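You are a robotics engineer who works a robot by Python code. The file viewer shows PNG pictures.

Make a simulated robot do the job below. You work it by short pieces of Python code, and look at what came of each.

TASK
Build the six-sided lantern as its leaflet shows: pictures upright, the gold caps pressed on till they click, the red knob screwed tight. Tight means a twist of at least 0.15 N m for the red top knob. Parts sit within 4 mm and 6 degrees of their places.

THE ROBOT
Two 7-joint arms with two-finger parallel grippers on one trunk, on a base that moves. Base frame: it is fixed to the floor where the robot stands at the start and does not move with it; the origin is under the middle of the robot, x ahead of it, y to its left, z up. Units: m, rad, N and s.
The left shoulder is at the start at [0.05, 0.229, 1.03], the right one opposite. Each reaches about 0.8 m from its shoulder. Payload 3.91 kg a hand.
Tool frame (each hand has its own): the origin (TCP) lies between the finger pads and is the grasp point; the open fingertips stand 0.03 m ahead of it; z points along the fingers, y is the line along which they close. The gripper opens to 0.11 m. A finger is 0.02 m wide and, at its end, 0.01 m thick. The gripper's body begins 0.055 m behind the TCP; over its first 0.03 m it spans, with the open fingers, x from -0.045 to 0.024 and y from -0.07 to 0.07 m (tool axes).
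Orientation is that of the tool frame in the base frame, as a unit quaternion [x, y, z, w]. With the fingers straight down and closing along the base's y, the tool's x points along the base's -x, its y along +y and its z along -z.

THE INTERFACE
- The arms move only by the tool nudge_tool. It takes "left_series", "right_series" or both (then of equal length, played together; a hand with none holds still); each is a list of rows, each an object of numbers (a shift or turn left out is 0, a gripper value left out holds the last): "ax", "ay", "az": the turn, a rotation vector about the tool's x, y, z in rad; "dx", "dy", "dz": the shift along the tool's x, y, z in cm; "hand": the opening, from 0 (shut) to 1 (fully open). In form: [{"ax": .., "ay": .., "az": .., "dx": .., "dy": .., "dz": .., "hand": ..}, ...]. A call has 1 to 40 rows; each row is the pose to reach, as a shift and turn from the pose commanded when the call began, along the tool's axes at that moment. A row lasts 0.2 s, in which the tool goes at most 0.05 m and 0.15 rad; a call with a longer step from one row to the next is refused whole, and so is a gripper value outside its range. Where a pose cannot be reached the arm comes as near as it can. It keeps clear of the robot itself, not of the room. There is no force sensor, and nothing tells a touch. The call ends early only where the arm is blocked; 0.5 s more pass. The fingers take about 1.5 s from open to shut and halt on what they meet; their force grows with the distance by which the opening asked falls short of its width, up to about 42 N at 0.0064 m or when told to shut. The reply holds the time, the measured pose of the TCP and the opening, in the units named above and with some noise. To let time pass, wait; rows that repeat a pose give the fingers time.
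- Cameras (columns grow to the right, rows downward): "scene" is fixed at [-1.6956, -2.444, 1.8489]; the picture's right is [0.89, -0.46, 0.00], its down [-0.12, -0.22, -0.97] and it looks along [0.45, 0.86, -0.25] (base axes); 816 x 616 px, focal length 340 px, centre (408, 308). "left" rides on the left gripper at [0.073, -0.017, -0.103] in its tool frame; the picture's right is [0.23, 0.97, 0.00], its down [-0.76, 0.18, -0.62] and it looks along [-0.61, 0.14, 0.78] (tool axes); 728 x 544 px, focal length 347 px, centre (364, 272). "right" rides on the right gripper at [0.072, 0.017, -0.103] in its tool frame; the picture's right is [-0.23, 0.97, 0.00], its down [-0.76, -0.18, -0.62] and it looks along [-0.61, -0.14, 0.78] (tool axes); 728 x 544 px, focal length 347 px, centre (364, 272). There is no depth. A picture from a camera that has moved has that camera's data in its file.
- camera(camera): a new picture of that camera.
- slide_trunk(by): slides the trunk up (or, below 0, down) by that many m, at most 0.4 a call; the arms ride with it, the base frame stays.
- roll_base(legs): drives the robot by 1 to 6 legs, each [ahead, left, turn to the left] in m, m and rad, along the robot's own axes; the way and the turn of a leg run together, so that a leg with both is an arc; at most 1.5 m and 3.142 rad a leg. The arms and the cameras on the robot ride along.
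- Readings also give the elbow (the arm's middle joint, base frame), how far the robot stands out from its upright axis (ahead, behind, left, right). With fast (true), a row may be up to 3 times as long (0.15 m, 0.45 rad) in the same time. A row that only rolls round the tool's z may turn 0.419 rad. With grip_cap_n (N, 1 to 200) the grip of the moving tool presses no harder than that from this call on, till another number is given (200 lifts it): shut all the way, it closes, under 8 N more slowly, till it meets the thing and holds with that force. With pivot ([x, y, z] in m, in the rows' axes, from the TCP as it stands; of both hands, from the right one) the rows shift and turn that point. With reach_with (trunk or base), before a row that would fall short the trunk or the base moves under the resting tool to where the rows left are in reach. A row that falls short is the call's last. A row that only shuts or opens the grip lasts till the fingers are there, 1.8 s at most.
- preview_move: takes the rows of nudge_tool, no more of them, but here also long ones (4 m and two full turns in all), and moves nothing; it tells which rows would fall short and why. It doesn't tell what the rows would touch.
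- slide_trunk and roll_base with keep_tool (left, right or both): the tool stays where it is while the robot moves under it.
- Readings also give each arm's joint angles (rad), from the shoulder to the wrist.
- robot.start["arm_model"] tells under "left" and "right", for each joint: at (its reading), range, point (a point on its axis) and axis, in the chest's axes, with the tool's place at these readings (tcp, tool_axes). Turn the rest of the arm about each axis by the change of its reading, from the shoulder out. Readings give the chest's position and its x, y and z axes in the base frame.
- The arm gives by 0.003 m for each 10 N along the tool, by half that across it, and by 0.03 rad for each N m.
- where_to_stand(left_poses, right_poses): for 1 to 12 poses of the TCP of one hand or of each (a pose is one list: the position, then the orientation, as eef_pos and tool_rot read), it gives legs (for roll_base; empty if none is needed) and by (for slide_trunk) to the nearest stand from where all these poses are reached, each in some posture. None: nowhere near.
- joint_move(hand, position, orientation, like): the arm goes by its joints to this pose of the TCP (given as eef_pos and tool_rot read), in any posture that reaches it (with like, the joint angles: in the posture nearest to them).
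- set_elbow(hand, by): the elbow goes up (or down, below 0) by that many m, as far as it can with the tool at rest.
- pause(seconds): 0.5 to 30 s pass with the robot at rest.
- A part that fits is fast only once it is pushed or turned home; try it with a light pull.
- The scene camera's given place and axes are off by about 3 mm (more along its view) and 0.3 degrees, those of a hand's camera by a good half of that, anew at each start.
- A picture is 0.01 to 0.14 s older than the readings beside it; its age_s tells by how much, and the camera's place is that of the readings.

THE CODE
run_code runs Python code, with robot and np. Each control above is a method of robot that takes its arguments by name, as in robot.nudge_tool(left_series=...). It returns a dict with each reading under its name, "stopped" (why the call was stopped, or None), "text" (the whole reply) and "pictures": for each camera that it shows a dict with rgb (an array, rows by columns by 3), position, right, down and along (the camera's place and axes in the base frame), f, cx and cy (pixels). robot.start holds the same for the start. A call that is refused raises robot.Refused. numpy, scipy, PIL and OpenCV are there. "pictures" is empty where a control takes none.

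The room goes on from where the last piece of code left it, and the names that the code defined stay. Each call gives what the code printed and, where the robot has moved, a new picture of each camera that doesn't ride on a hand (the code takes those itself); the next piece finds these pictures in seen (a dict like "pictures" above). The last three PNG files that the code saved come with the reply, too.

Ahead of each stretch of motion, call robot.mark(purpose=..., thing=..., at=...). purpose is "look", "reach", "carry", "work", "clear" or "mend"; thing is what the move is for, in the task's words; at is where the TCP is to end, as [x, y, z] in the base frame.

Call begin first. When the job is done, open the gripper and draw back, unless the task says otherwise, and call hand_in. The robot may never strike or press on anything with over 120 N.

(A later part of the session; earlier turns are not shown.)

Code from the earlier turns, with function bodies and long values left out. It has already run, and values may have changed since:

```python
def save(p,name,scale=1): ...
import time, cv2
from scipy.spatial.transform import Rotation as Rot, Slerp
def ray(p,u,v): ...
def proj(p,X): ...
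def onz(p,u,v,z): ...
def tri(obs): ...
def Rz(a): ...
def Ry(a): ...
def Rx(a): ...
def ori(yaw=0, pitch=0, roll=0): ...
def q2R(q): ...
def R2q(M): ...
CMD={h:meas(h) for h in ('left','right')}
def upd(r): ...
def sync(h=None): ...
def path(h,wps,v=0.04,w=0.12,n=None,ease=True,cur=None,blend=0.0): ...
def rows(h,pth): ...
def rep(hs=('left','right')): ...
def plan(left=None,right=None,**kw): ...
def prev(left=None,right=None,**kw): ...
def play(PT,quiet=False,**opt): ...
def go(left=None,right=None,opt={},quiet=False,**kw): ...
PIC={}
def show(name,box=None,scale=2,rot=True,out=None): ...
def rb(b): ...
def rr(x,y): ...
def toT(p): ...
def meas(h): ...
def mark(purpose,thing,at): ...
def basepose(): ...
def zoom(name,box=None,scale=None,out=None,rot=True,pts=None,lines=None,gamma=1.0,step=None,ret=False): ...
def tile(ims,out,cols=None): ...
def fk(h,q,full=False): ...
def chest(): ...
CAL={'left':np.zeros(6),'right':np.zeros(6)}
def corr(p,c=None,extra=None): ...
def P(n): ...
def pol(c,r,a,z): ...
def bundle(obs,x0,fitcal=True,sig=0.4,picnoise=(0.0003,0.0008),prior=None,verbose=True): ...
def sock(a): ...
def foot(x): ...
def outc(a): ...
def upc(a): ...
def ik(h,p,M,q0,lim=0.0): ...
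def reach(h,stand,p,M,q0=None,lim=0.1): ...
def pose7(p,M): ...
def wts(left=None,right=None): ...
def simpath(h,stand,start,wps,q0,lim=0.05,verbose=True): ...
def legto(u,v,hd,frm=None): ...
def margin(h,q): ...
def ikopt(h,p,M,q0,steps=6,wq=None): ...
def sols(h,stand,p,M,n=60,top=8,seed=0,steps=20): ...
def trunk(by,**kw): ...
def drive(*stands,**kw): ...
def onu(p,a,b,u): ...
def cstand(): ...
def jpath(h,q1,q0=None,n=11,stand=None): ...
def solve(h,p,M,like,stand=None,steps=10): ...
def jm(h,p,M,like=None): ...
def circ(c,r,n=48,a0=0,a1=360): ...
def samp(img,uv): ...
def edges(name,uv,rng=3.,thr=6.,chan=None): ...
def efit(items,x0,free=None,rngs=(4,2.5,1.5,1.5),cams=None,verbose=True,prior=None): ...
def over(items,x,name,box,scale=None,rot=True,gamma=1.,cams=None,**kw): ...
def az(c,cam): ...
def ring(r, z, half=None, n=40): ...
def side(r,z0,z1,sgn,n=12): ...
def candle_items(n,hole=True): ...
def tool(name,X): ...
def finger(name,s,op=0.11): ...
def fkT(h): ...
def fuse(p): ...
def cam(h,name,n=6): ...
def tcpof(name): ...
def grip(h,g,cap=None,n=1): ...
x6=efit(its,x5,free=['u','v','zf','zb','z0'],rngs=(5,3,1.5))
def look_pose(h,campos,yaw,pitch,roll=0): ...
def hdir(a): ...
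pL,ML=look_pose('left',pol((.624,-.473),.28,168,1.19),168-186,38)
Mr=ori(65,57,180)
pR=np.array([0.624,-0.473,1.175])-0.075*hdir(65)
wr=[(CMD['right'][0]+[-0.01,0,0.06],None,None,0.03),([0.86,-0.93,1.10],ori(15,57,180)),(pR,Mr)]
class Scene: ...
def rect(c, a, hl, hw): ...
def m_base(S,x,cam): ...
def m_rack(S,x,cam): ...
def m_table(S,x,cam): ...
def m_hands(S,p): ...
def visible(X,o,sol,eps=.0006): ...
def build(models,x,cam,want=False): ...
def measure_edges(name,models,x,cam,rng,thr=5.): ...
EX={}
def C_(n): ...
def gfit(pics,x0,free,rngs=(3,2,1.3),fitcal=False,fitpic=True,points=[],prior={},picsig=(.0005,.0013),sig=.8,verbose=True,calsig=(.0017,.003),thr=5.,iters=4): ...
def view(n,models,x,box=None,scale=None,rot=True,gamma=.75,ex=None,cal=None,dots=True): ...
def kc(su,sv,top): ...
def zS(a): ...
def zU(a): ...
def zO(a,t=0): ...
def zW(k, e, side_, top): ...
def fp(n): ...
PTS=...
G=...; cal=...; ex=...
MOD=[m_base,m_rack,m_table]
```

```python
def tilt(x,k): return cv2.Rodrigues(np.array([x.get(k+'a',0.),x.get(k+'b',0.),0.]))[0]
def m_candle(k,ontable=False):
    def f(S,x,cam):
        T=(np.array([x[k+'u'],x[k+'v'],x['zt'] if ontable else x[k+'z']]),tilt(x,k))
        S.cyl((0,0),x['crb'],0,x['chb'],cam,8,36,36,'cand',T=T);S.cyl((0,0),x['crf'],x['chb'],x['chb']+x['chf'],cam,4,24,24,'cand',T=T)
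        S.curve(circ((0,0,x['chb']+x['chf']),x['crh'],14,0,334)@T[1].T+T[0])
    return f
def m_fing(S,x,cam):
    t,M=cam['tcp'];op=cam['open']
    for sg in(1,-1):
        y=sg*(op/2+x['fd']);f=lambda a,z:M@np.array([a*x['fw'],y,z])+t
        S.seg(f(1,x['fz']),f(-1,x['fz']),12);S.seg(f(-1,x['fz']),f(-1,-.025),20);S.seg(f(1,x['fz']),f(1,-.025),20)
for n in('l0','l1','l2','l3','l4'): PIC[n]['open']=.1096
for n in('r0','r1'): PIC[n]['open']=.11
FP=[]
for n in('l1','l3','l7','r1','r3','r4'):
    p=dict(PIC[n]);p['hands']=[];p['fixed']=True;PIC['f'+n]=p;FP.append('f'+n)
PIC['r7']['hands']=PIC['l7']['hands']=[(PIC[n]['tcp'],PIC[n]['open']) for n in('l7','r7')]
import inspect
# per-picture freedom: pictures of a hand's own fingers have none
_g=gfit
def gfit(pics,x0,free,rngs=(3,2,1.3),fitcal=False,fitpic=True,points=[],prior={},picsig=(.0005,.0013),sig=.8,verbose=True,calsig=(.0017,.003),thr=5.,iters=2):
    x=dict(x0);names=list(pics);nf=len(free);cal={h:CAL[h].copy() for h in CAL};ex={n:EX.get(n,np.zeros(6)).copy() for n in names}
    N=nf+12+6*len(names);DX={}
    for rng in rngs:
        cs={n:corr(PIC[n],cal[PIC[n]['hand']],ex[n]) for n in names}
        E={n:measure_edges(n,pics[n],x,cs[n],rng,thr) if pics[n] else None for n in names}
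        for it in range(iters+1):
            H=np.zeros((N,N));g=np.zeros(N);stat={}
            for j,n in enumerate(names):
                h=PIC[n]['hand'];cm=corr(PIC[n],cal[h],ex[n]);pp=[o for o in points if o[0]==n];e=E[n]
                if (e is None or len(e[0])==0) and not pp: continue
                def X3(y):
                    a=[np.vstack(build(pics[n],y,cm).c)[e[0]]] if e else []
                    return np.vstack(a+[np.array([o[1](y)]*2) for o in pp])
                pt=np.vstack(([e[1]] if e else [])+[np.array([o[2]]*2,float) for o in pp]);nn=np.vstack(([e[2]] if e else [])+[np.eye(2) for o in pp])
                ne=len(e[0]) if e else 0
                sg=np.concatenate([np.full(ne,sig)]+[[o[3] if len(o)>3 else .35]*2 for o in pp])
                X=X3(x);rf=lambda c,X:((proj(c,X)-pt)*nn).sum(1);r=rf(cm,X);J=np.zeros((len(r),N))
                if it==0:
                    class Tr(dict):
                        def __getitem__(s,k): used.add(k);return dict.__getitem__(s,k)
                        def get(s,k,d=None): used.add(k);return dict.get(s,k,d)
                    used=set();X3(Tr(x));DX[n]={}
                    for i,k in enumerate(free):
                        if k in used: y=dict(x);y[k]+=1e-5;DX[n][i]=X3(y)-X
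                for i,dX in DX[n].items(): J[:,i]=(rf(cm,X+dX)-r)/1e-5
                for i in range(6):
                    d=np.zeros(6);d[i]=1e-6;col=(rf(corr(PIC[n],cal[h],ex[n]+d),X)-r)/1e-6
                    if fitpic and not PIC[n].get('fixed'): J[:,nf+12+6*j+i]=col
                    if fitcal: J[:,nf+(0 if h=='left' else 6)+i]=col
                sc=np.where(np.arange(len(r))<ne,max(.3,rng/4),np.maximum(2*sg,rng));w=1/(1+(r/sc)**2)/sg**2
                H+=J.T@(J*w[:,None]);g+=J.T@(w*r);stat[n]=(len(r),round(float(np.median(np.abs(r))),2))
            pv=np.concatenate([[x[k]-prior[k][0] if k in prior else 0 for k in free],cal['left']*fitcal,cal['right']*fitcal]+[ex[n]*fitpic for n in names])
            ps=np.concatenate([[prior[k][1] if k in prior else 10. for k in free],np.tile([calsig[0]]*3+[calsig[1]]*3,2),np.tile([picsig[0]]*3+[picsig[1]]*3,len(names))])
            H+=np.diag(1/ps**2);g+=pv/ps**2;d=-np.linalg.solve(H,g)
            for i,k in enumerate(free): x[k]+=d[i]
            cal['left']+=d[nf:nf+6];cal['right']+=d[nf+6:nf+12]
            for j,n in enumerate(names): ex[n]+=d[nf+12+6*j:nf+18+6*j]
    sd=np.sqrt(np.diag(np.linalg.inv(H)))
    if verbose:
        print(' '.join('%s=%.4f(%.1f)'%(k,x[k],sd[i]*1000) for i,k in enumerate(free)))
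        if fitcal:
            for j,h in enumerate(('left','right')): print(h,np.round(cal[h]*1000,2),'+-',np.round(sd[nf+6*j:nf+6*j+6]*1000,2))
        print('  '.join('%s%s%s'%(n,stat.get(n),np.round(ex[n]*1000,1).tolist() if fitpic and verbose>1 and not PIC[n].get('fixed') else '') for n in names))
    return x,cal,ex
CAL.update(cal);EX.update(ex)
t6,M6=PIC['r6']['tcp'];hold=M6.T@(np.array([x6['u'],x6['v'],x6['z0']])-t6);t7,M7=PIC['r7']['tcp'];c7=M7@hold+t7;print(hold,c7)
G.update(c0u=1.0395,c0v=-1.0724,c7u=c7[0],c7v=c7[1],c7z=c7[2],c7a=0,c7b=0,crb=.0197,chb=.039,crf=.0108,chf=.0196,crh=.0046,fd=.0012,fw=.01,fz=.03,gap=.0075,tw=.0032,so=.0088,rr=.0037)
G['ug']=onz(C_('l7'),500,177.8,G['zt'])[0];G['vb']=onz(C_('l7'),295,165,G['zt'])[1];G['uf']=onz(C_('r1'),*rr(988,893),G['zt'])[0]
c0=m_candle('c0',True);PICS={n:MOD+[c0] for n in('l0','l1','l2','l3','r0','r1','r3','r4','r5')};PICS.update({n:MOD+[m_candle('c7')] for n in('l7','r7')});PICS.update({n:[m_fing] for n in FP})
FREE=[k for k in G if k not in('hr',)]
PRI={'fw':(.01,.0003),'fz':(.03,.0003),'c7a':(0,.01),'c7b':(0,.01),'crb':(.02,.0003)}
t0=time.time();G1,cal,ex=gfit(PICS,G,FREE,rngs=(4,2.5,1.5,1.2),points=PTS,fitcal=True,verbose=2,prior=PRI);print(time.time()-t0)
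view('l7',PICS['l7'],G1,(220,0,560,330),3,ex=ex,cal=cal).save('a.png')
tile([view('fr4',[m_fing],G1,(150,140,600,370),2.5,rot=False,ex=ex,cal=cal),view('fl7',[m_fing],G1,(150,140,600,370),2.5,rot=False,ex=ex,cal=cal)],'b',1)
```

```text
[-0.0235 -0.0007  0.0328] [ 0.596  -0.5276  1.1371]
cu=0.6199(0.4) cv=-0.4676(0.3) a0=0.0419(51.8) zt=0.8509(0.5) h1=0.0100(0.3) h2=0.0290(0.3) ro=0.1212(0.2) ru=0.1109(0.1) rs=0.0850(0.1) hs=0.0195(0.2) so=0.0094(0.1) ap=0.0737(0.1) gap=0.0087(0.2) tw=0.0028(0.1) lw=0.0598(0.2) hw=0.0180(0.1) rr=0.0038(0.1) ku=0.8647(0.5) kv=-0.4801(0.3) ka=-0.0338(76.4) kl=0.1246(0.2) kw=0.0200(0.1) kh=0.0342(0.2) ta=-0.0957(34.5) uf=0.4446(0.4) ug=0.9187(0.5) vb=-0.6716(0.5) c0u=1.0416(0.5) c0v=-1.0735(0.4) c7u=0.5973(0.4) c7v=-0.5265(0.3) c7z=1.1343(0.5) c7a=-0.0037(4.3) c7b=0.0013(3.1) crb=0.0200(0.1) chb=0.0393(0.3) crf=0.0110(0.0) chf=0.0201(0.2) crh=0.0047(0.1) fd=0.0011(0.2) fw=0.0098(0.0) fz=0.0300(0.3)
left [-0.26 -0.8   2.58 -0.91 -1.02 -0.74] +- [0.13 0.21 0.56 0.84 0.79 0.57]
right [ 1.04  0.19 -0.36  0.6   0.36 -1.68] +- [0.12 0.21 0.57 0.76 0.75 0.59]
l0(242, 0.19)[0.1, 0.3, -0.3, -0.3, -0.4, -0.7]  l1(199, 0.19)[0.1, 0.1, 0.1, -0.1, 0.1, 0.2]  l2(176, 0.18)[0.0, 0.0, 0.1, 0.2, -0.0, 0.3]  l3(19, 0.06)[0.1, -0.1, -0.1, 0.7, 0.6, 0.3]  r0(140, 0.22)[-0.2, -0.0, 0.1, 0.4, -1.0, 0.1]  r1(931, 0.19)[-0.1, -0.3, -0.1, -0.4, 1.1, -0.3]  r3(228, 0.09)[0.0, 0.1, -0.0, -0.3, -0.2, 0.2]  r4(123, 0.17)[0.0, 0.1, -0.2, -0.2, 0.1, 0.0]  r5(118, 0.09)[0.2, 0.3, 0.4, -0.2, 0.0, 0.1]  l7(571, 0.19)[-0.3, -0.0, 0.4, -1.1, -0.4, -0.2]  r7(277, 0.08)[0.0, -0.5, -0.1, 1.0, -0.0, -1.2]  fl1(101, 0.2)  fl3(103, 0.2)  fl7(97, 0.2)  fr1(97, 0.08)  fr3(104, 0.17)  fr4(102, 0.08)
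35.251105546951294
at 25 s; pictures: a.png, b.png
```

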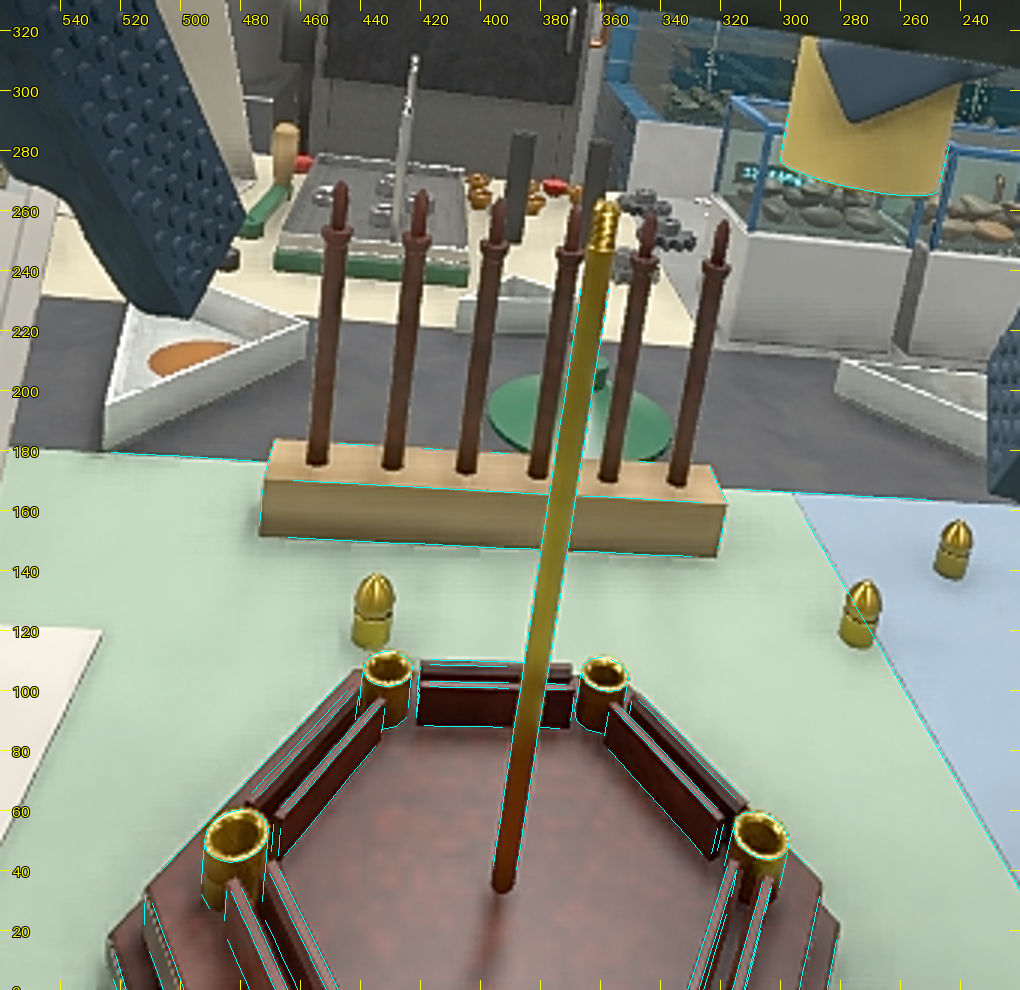

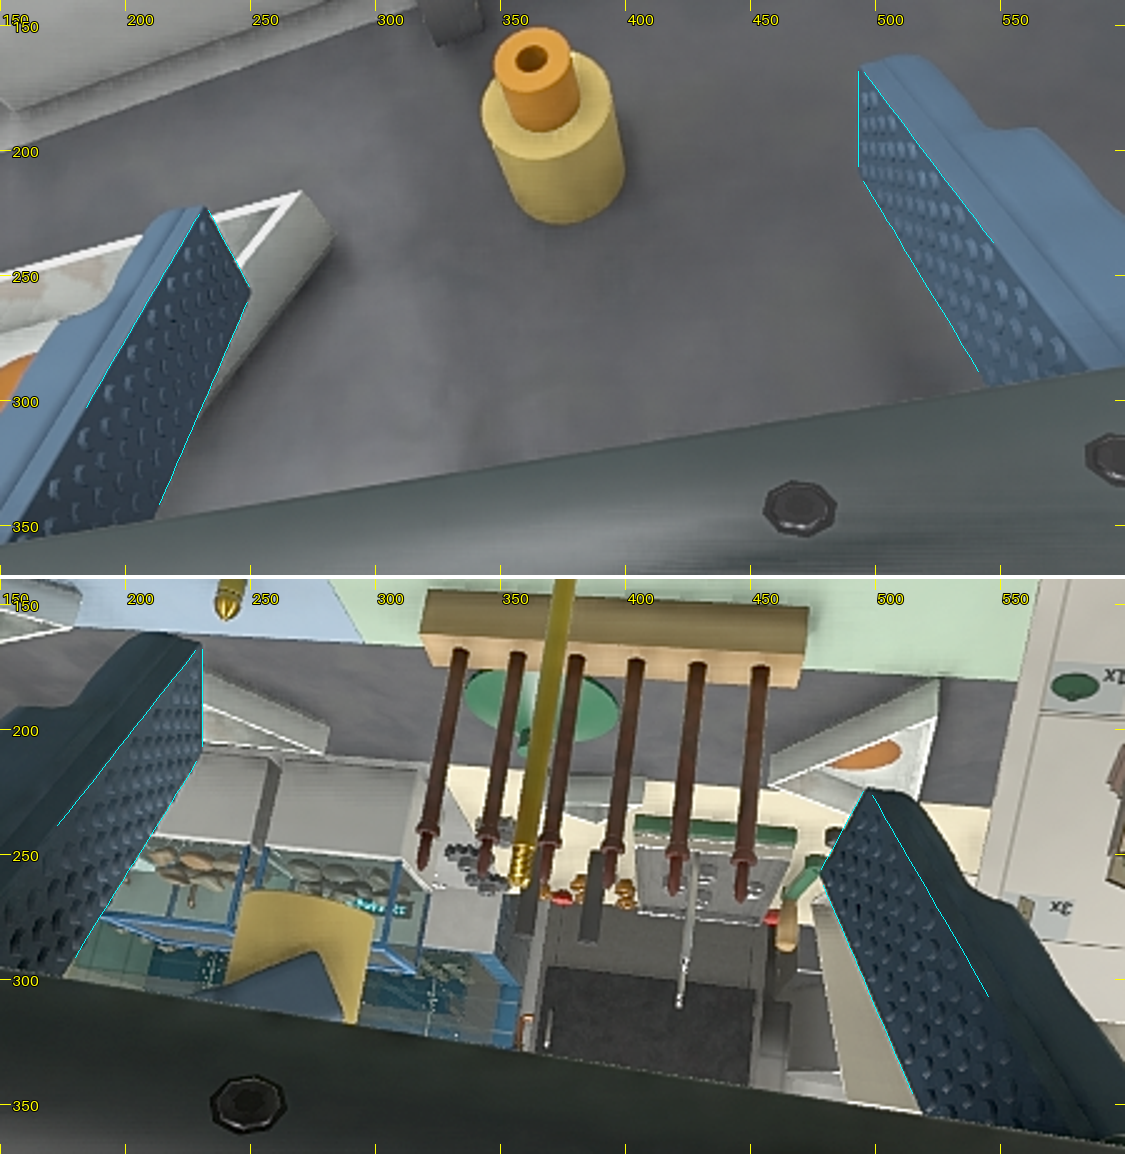

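```python
CAL.update(cal);EX.update(ex);G=G1
def onaxis(c,a,b,uv):
    o,d=ray(c,a,b);t=((np.array(uv)-o[:2])@d[:2])/(d[:2]@d[:2]);return o+t*d
tip=onaxis(C_('l7'),357.7,263.3,(G['cu'],G['cv']));print('tip',tip);G['hr']=tip[2]-G['zt']-G['h2']
def tcp_true(n):
    c=C_(n);h=c['hand'];c0=corr(PIC[n]);M0=np.stack([c0['right'],c0['down'],c0['along']],1);M1=np.stack([c['right'],c['down'],c['along']],1)
    D=M1@M0.T;t,M=PIC[n]['tcp'];return c['position']+D@(t-c0['position']),D@M
t7,M7=tcp_true('r7');c7=np.array([G['c7u'],G['c7v'],G['c7z']]);hold=M7.T@(c7-t7);print('hold',hold,'true-cmd',(t7-CMD['right'][0])*1000,np.degrees(Rot.from_matrix(M7@CMD['right'][1].T).as_rotvec()))
d=np.array([G['cu'],G['cv'],tip[2]+0.005])-c7
p1=CMD['right'][0]+d
mark('carry','candle',p1)
go(right=[(p1+[0,0,0.008],None),(p1,None,None,0.01)],v=0.025)
cam('right','r8');cam('left','l8')
PIC['r8']['hands']=PIC['l8']['hands']=[(PIC[n]['tcp'],PIC[n]['open']) for n in('l8','r8')]
x=dict(G,c7u=G['cu'],c7v=G['cv'],c7z=tip[2]+.005)
P8={n:MOD+[m_candle('c7')] for n in('l8','r8')}
x,_,ex=gfit(P8,x,['c7u','c7v','c7z','c7a','c7b'],rngs=(5,3,1.5,1.2),prior=PRI,verbose=2);EX.update(ex)
print('offset mm',(x['c7u']-G['cu'])*1000,(x['c7v']-G['cv'])*1000,(x['c7z']-tip[2])*1000)
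view('l8',P8['l8'],x,(310,220,410,320),8).save('a.png');view('r8',P8['r8'],x,(200,0,728,400),2.2,rot=False).save('b.png')
```

```text
tip [ 0.62   -0.4671  1.1139]
hold [-0.0255 -0.      0.0353] true-cmd [-1.5555  0.3676 -0.0366] [-0.1668 -0.0508  0.1178]
right pos [ 0.6141 -0.4827  1.1598] err mm [-0.8 -0.6  0.2] rot err deg [-0.11  0.04  0.09] open 0.0391 q [ 1.37  0.08 -1.08  1.81  0.71 -1.41 -2.34]
c7u=0.6210(0.3) c7v=-0.4681(0.2) c7z=1.1189(0.2) c7a=-0.0033(3.9) c7b=0.0005(3.0)
l8(521, 0.19)[-0.3, 0.1, 0.1, -0.8, 0.2, -0.1]  r8(236, 0.08)[0.1, 0.1, 0.3, -0.2, 0.6, -0.0]
offset mm 1.0719806641198426 -0.5277458387512035 4.9680423066997825
at 26 s; pictures: scene, a.png, b.png
```

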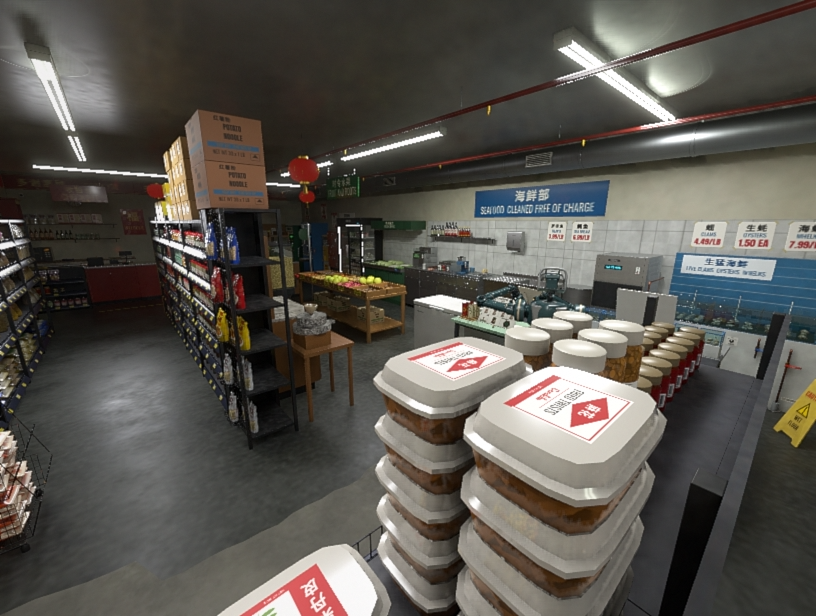

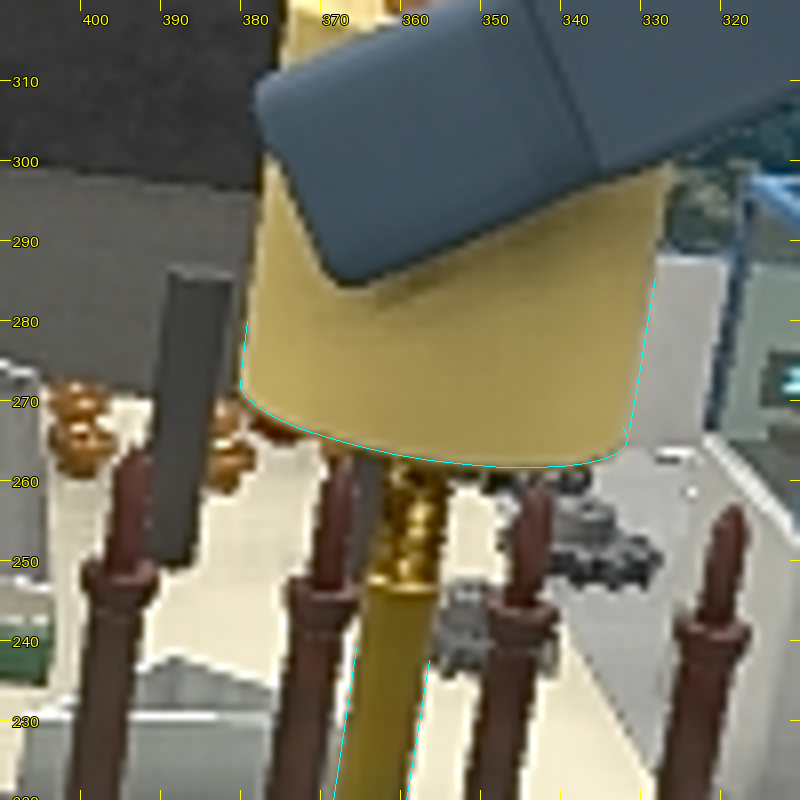

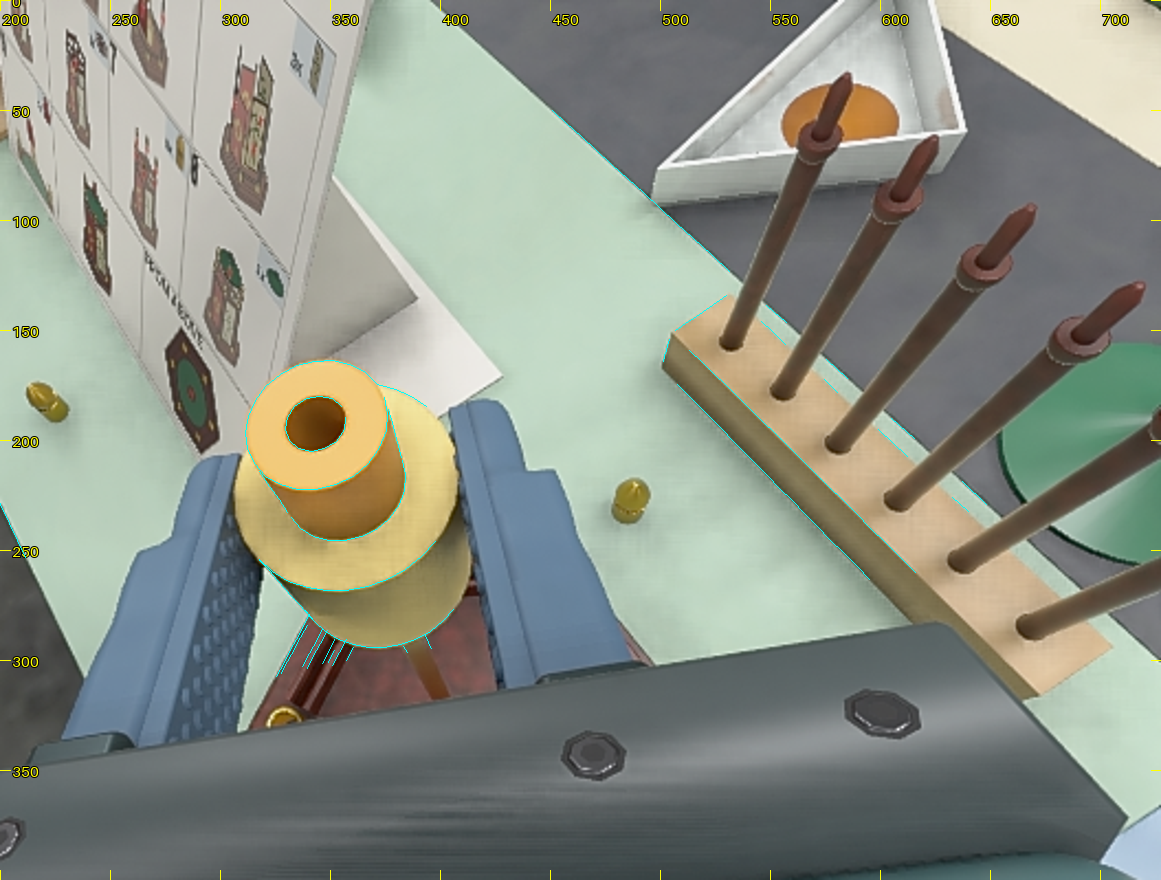

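```python
p1=CMD['right'][0]+[-0.001,0.0008,0]
mark('carry','candle',p1+[0,0,-0.025])
go(right=[(p1+[0,0,-0.001],None,None,0.002),(p1+[0,0,-0.025],None,None,0.006)],ease=False)
def both(k):
    cam('right','r%s'%k);cam('left','l%s'%k);PIC['r%s'%k]['hands']=PIC['l%s'%k]['hands']=[(PIC[n]['tcp'],PIC[n]['open']) for n in('l%s'%k,'r%s'%k)]
both(9)
P9={n:MOD+[m_candle('c7')] for n in('l9','r9')}
x=dict(x,c7u=G['cu'],c7v=G['cv'],c7z=tip[2]-.02)
x,_,ex=gfit(P9,x,['c7u','c7v','c7z','c7a','c7b'],rngs=(5,3,1.5,1.2),prior=PRI,verbose=2);EX.update(ex)
print('offset mm',(x['c7u']-G['cu'])*1000,(x['c7v']-G['cv'])*1000,(x['c7z']-tip[2])*1000)
view('l9',P9['l9'],x,(200,0,560,330),2.5).save('a.png')
```

```text
right pos [ 0.6139 -0.4824  1.1335] err mm [ 0.  -1.1 -1.1] rot err deg [-0.27  0.14  0.02] open 0.0391 q [ 1.33  0.09 -1.1   1.82  0.67 -1.39 -2.33]
c7u=0.6205(0.3) c7v=-0.4672(0.2) c7z=1.0943(0.2) c7a=-0.0021(3.7) c7b=0.0023(3.0)
l9(532, 0.19)[-0.4, 0.0, 0.1, -0.8, 0.1, -0.1]  r9(236, 0.09)[-0.3, -0.6, -0.5, 1.9, -0.6, -0.9]
offset mm 0.5523097491147988 0.3564352868692944 -19.63505433308832
at 27 s; pictures: scene, a.png
```

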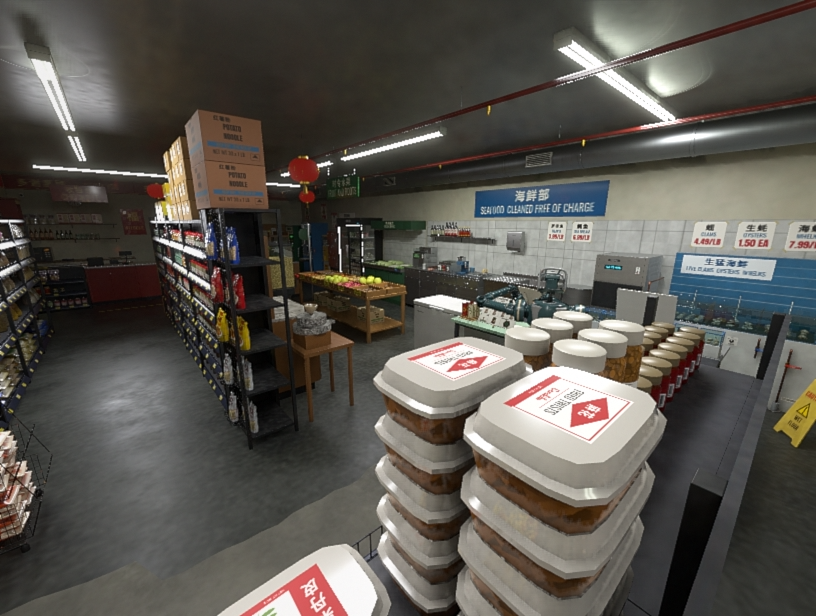

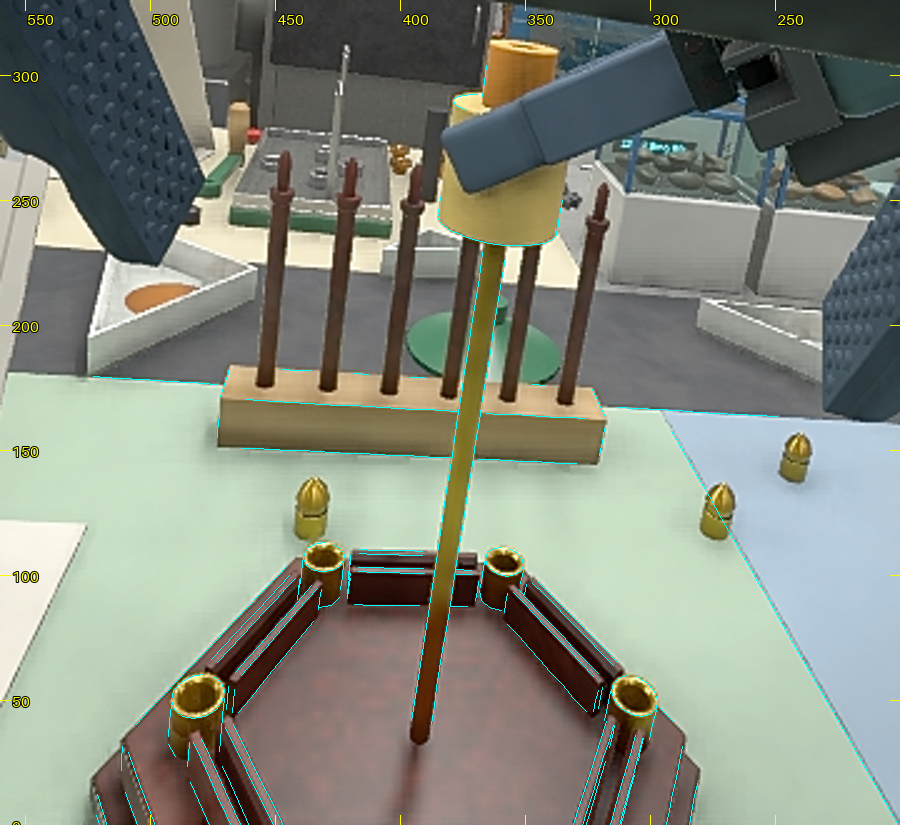

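```python
p1=CMD['right'][0]+[-0.0003,-0.0002,-0.095]
mark('carry','candle',p1+[0,0,-0.119])
prev(right=[(p1+[0,0,-0.119],None,None,0.018)])
go(right=[(p1,None,None,0.016)])
both(10)
x=dict(x,c7z=x['c7z']-.095);Pn={n:MOD+[m_candle('c7')] for n in('l10','r10')}
x,_,ex=gfit(Pn,x,['c7u','c7v','c7z','c7a','c7b','cu','cv'],rngs=(4,2,1.2),prior=dict(PRI,cu=(G['cu'],.0005),cv=(G['cv'],.0005)),verbose=2);EX.update(ex)
zoom('l10',(100,0,560,340),2.5,out='a',gamma=.7);zoom('r10',(100,0,628,400),2,out='b',rot=False)
```

```text
every row is in reach
right pos [ 0.6146 -0.4818  1.04  ] err mm [ 1.  -0.3  0.4] rot err deg [-0.11  0.04  0.09] open 0.0391 q [ 1.14  0.15 -1.24  1.85  0.47 -1.25 -2.29]
c7u=0.6202(0.2) c7v=-0.4682(0.3) c7z=0.9992(0.2) c7a=-0.0044(3.6) c7b=0.0034(3.0) cu=0.6200(0.2) cv=-0.4674(0.2)
l10(471, 0.19)[-0.1, 0.3, 0.1, -0.8, -0.0, -0.2]  r10(193, 0.17)[-0.3, 0.4, -0.2, 0.0, -0.8, -0.6]
at 29 s; pictures: scene, a.png, b.png
```

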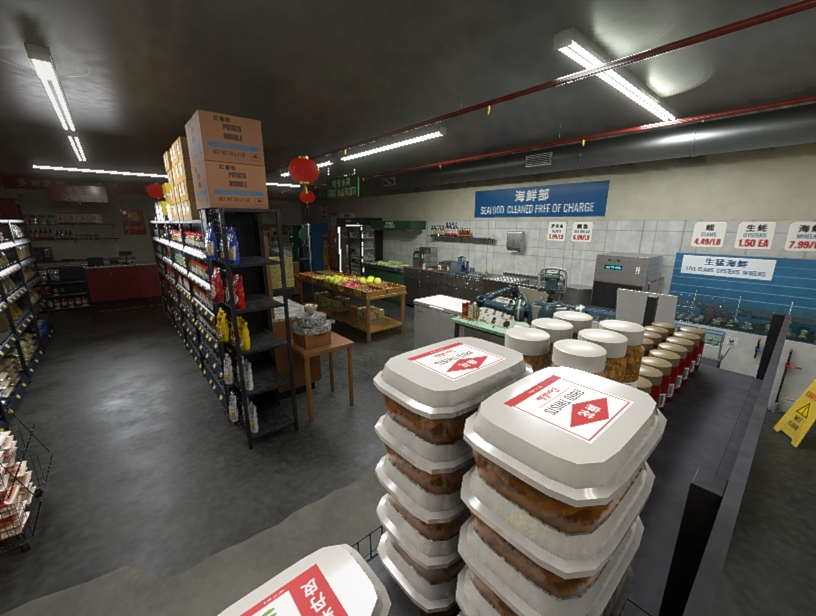

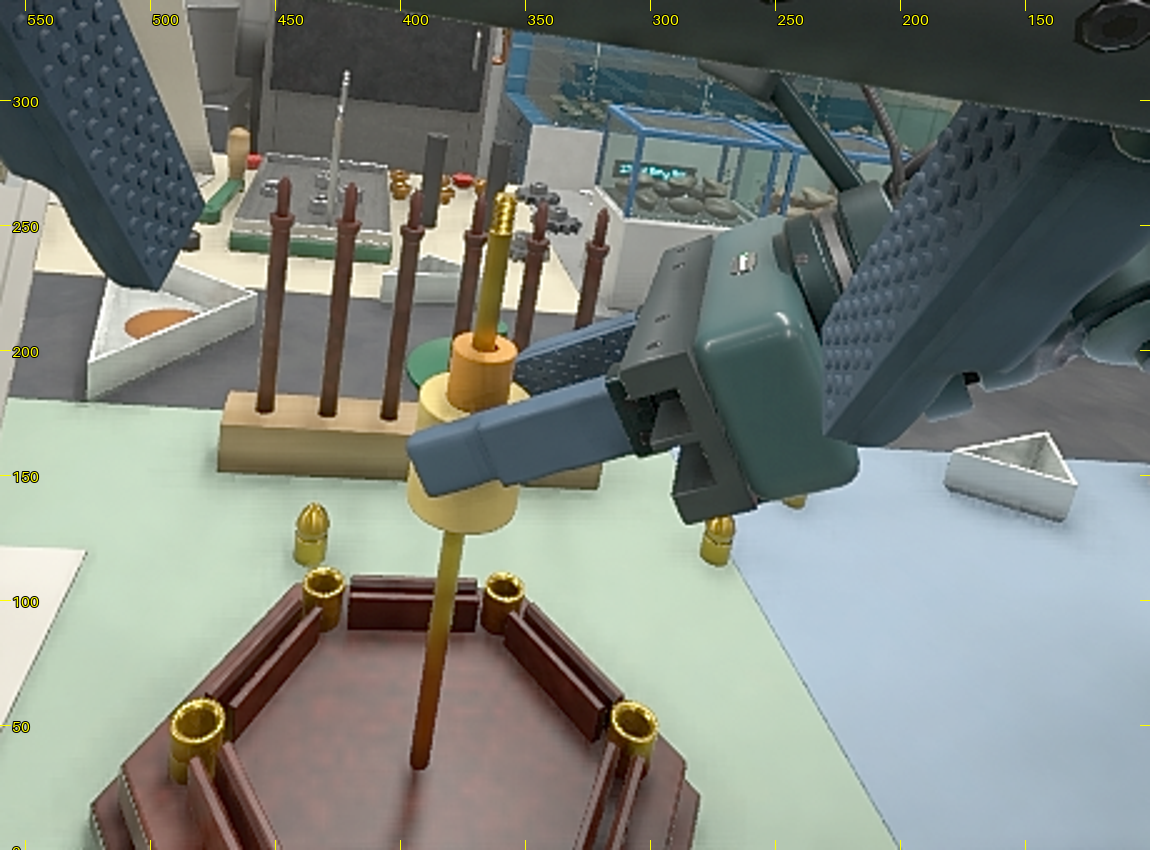

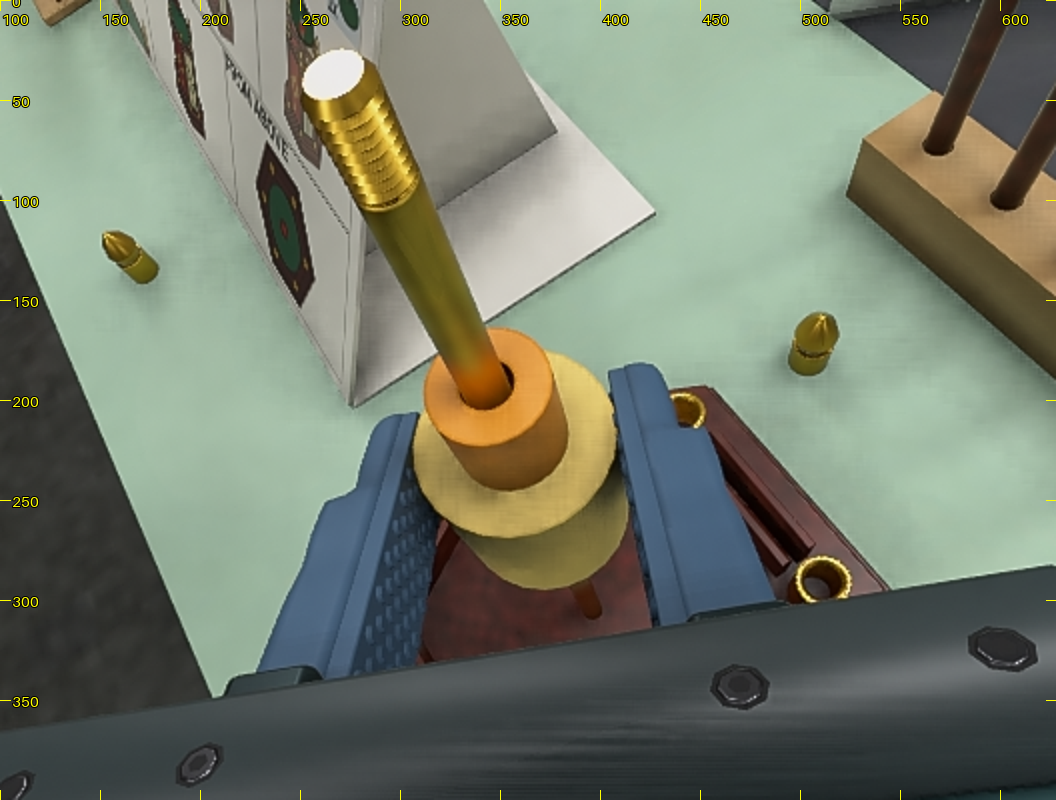

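```python
p1=CMD['right'][0]+[0,0.0004,-0.1192]
mark('carry','candle',p1)
go(right=[(p1+[0,0,0.012],None,None,0.018),(p1,None,None,0.006)])
both(11)
x=dict(x,c7z=G['zt']+G['h2']);Pn={n:MOD+[m_candle('c7')] for n in('l11','r11')}
x,_,ex=gfit(Pn,x,['c7u','c7v','c7z','c7a','c7b','cu','cv'],rngs=(4,2,1.2),prior=dict(PRI,cu=(G['cu'],.0005),cv=(G['cv'],.0005)),verbose=2);EX.update(ex)
zoom('l11',(100,0,560,340),2.5,out='a',gamma=.7);view('r11',Pn['r11'],x,(100,0,728,400),2,rot=False).save('b.png')
```

```text
right pos [ 0.6123 -0.4806  0.9207] err mm [-1.3  0.5  0.3] rot err deg [-0.02 -0.03 -0.02] open 0.0391 q [ 0.95  0.18 -1.39  1.74  0.23 -1.02 -2.22]
c7u=0.6200(0.3) c7v=-0.4665(0.3) c7z=0.8805(0.2) c7a=0.0019(3.6) c7b=-0.0005(3.0) cu=0.6197(0.2) cv=-0.4673(0.2)
l11(384, 0.18)[-0.1, -0.0, -0.1, -1.0, -0.1, 0.0]  r11(356, 0.27)[0.7, -0.1, -0.2, 0.3, 0.4, -2.2]
at 31 s; pictures: scene, a.png, b.png
```

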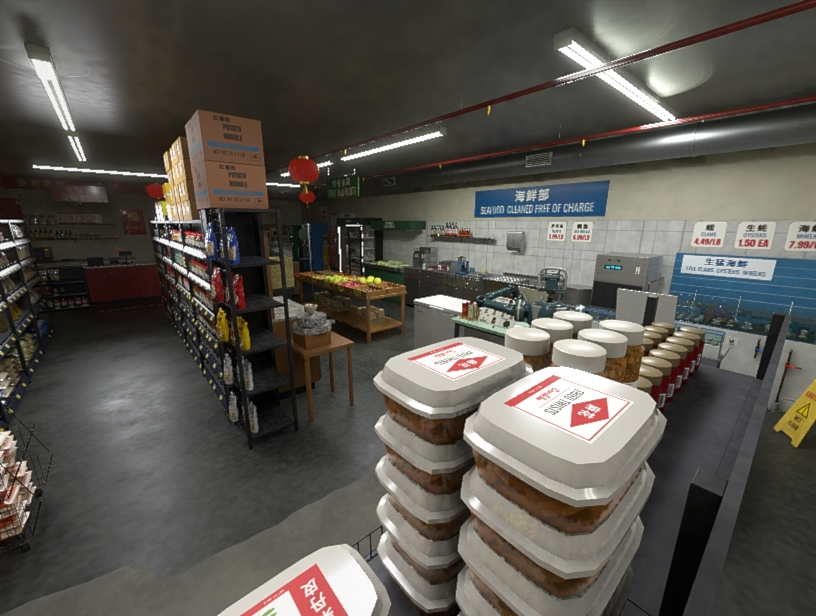

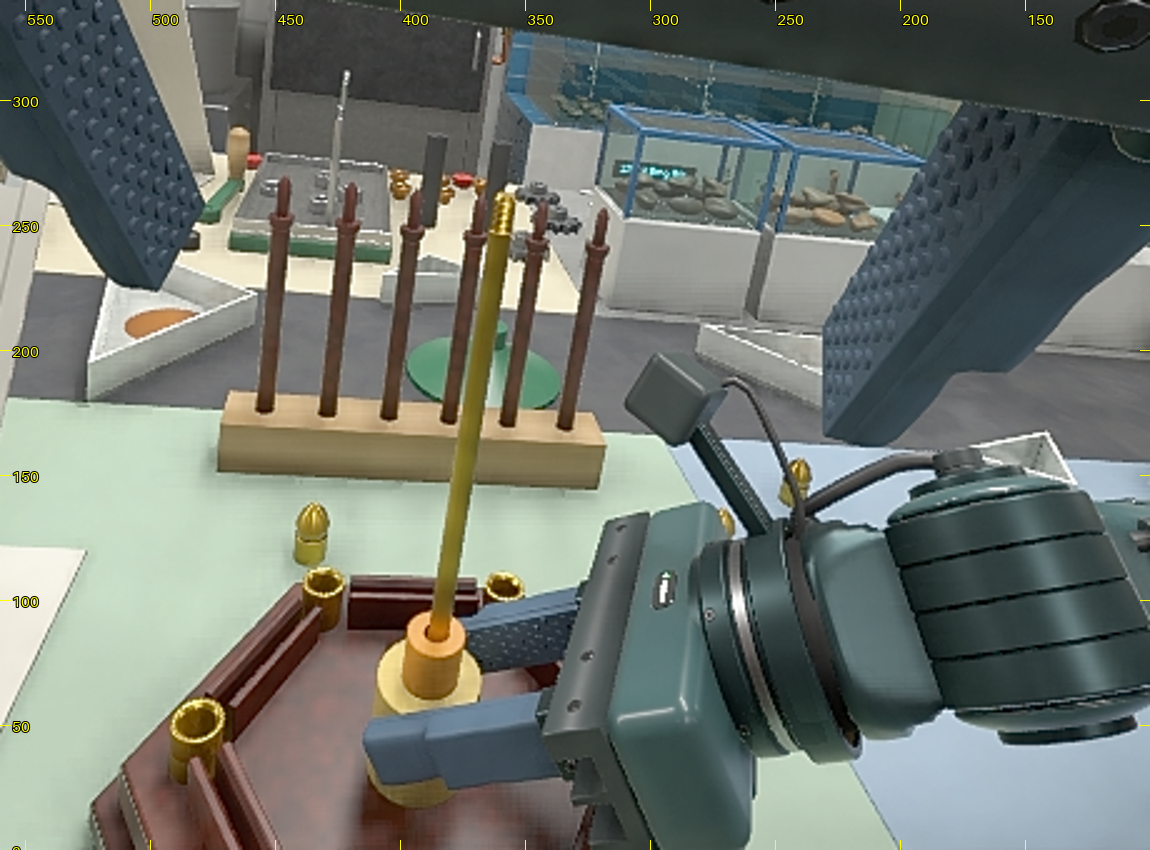

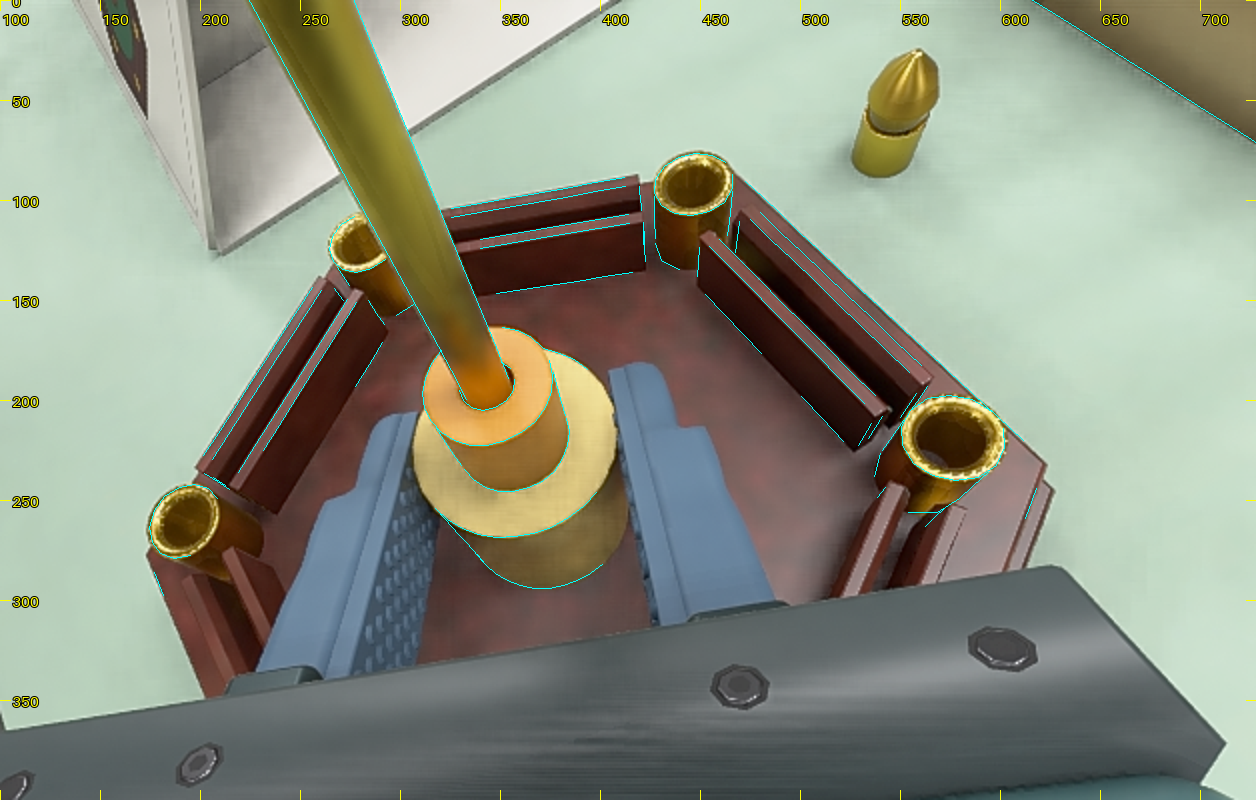

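```python
def intool(c,T,a,b,axis,val):
    o,d=ray(c,a,b);o=T[1].T@(o-T[0]);d=T[1].T@d;return o+d*(val-o[axis])/d[axis]
c=P('r4');T=PIC['r4']['tcp']
print('plate corners',intool(c,T,628,282,2,-.055),intool(c,T,95,367,2,-.055),'rear',intool(c,T,713,372,0,.02))
T=tcp_true('r11');c=C_('l11')
def boxl(T,x0,x1,y,z0,z1):
    f=lambda *a:T[1]@np.array(a)+T[0]
    return [np.array([f(x0,-y,z),f(x1,-y,z),f(x1,y,z),f(x0,y,z),f(x0,-y,z)]) for z in(z0,z1)]
a=zoom(c,(200,0,400,210),4,gamma=.6,lines=boxl(T,-.045,.02,.06,-.055,-.07)+[(b,(255,0,255)) for b in boxl(T,-.045,.024,.06,-.075,-.107)],ret=True)
T=tcp_true('r10');c=C_('l10')
b=zoom(c,(200,110,400,320),4,gamma=.6,lines=boxl(T,-.045,.02,.06,-.055,-.07)+[(b,(255,0,255)) for b in boxl(T,-.045,.024,.06,-.075,-.107)],ret=True)
tile([a,b],'a')
zoom('r11',(420,60,620,310),4,out='b',rot=False,gamma=.55)
```

```text
plate corners [ 0.0219  0.0559 -0.055 ] [ 0.0219 -0.0565 -0.055 ] rear [ 0.02    0.0575 -0.0733]
at 31 s; pictures: a.png, b.png
```

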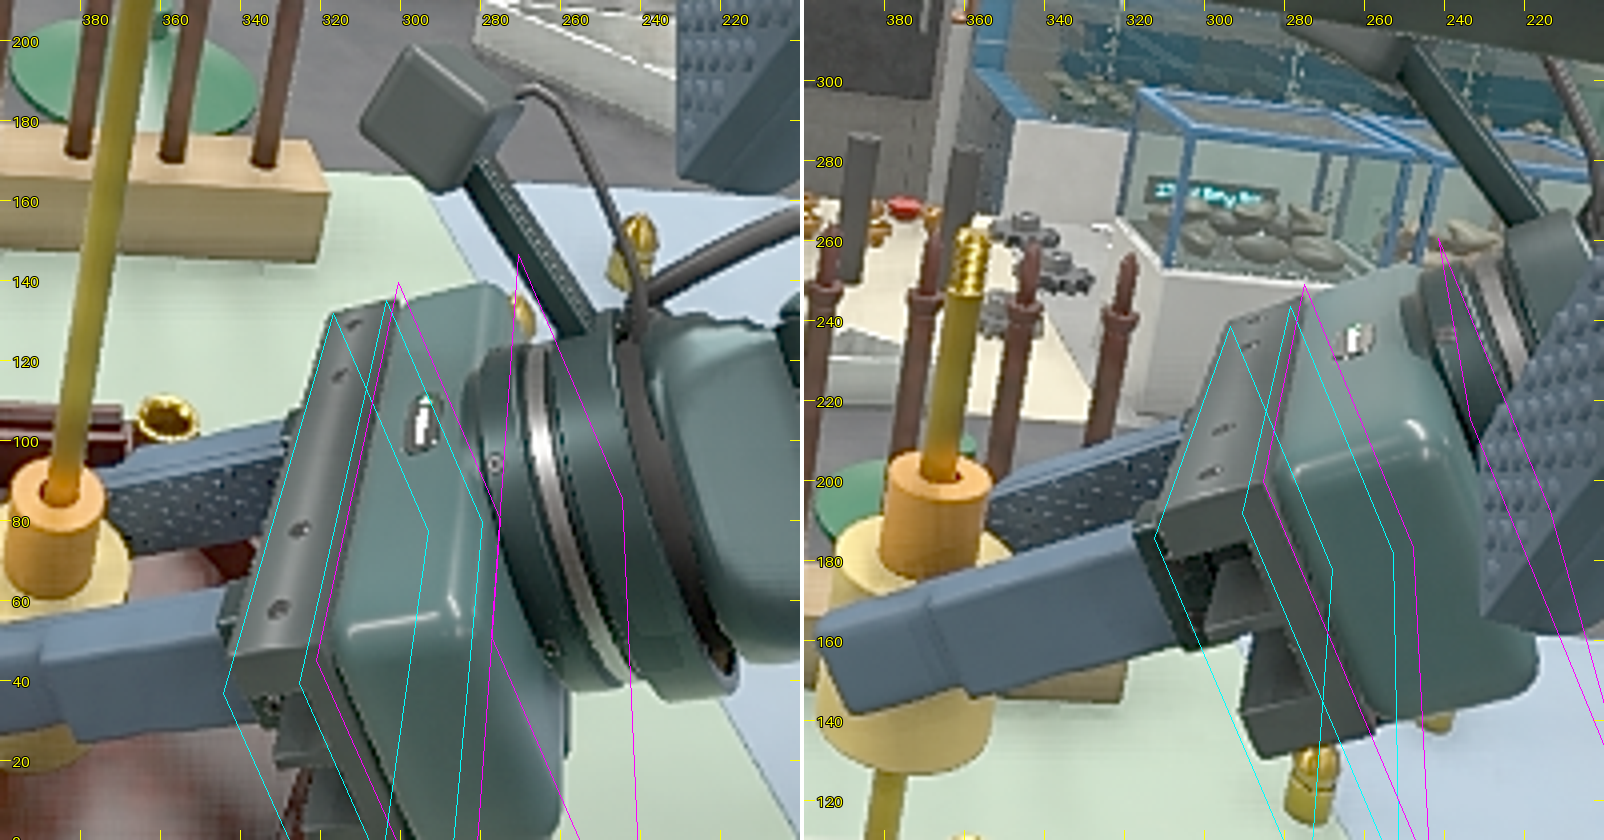

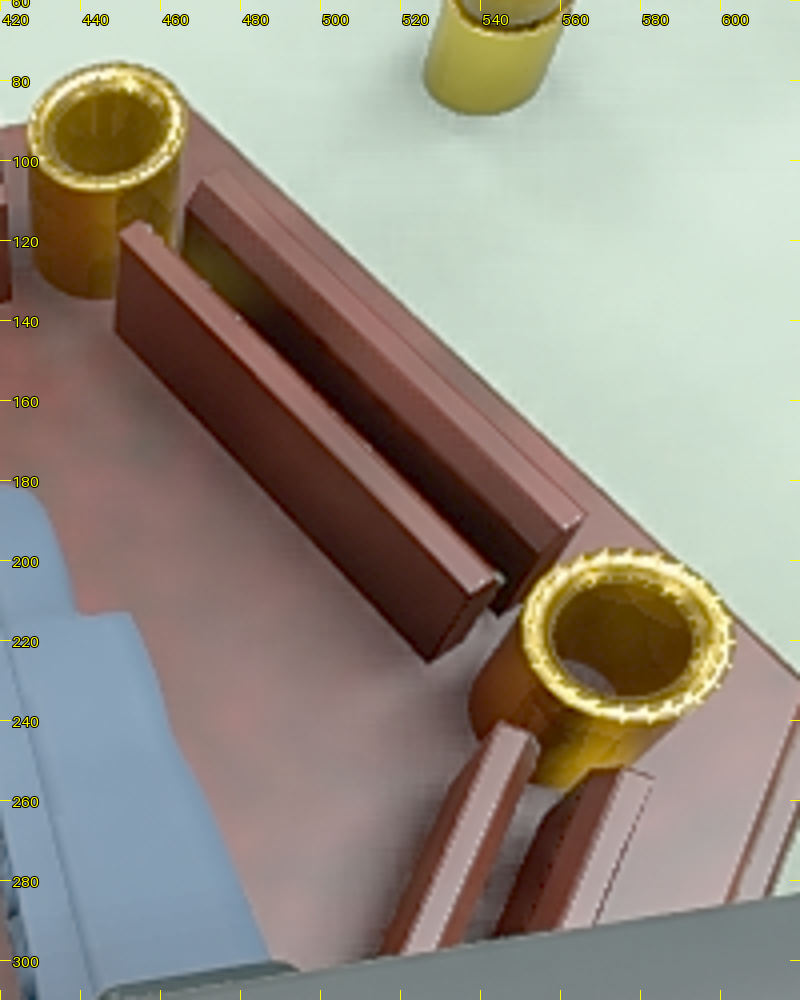

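```python
p0,M0=CMD['right'];pb=p0-0.10*M0[:,2]+[0,0,0.03]
mark('clear','candle',pb)
grip('right',0.55)
go(right=[(p0-0.045*M0[:,2],None,None,0.025),(pb,None)])
both(12)
def m_cand0(S,x,cam): m_candle('c7')(S,dict(c7u=x['cu'],c7v=x['cv'],c7z=x['zt']+x['h2'],**{k:x[k] for k in('crb','chb','crf','chf','crh')}),cam)
zoom('r12',out='a',rot=False)
def chain(h,stand,poses,q0,step=0.06,verbose=False):
    C=Rz(stand[2]);c=np.array([stand[0],stand[1],stand[3]]);q,e,pts=ikopt(h,C.T@(np.array(poses[0][0])-c),C.T@poses[0][1],q0,15)
    worst=e;mg=margin(h,q).min();elo=9;out=[q];cur=poses[0]
    for wp in poses[1:]:
        for p,M,g in path(h,[wp],cur=cur,v=step,w=.25,ease=False):
            q,e,pts=ikopt(h,C.T@(p-c),C.T@M,q,2);worst=max(worst,e);mg=min(mg,margin(h,q).min());elo=min(elo,(C@pts[3]+c)[2])
        cur=wp;out.append(q)
        if verbose: print('  ',np.round(wp[0],3),np.round(q,2),'e %.3f'%e,'elbow',np.round(C@pts[3]+c,2))
    return round(worst,3),round(mg,2),round(elo,2),out
def slot(n,z): return pol((G['cu'],G['cv']),G['ap'],n+G['a0'],z)
ql=[1.3,0.8,-1.5,1.2,-1.4,1.5,-1.5]
for stand in((0.22,-0.30,-25,1.27),(0.20,-0.28,-35,1.27),(0.24,-0.32,-15,1.27),(0.16,-0.28,-30,1.27),(0.20,-0.33,-30,1.27)):
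    res=[]
    for (u,v),n,psi in(((.68,.29),300,30),((.555,.2),240,150),((.68,.2),0,90)):
        res.append(chain('left',stand,[([u,v,1.03],ori(90)),([u,v,1.12],ori(90)),([.62,.18,1.2],ori(90)),([.62,-.05,1.22],ori(90)),([.62,-.3,1.22],ori((90+psi)/2)),(slot(n,1.14),ori(psi)),(slot(n,1.055),ori(psi))],ql)[:3])
    print(stand,res)
```

```text
right opening 0.0608 t 32.0
right pos [ 0.5786 -0.5575  1.0046] err mm [ 0.5 -0.5 -0.2] rot err deg [-0.02 -0.03 -0.02] open 0.0608 q [ 1.01  0.33 -1.3   2.17  0.35 -1.32 -2.19]
(0.22, -0.3, -25, 1.27) [(np.float64(0.152), np.float64(0.02), np.float64(1.36)), (np.float64(0.157), np.float64(0.02), np.float64(1.38)), (np.float64(0.101), np.float64(0.02), np.float64(1.37))]
(0.2, -0.28, -35, 1.27) [(np.float64(0.104), np.float64(0.02), np.float64(1.37)), (np.float64(0.348), np.float64(0.02), np.float64(1.37)), (np.float64(0.053), np.float64(0.02), np.float64(1.36))]
(0.24, -0.32, -15, 1.27) [(np.float64(0.197), np.float64(0.02), np.float64(1.32)), (np.float64(0.197), np.float64(0.02), np.float64(1.38)), (np.float64(0.146), np.float64(0.02), np.float64(1.33))]
(0.16, -0.28, -30, 1.27) [(np.float64(0.139), np.float64(0.02), np.float64(1.35)), (np.float64(0.138), np.float64(0.02), np.float64(1.37)), (np.float64(0.092), np.float64(0.02), np.float64(1.37))]
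(0.2, -0.33, -30, 1.27) [(np.float64(0.096), np.float64(0.02), np.float64(1.35)), (np.float64(0.1), np.float64(0.02), np.float64(1.37)), (np.float64(0.046), np.float64(0.02), np.float64(1.37))]
at 33 s; pictures: scene, a.png
```

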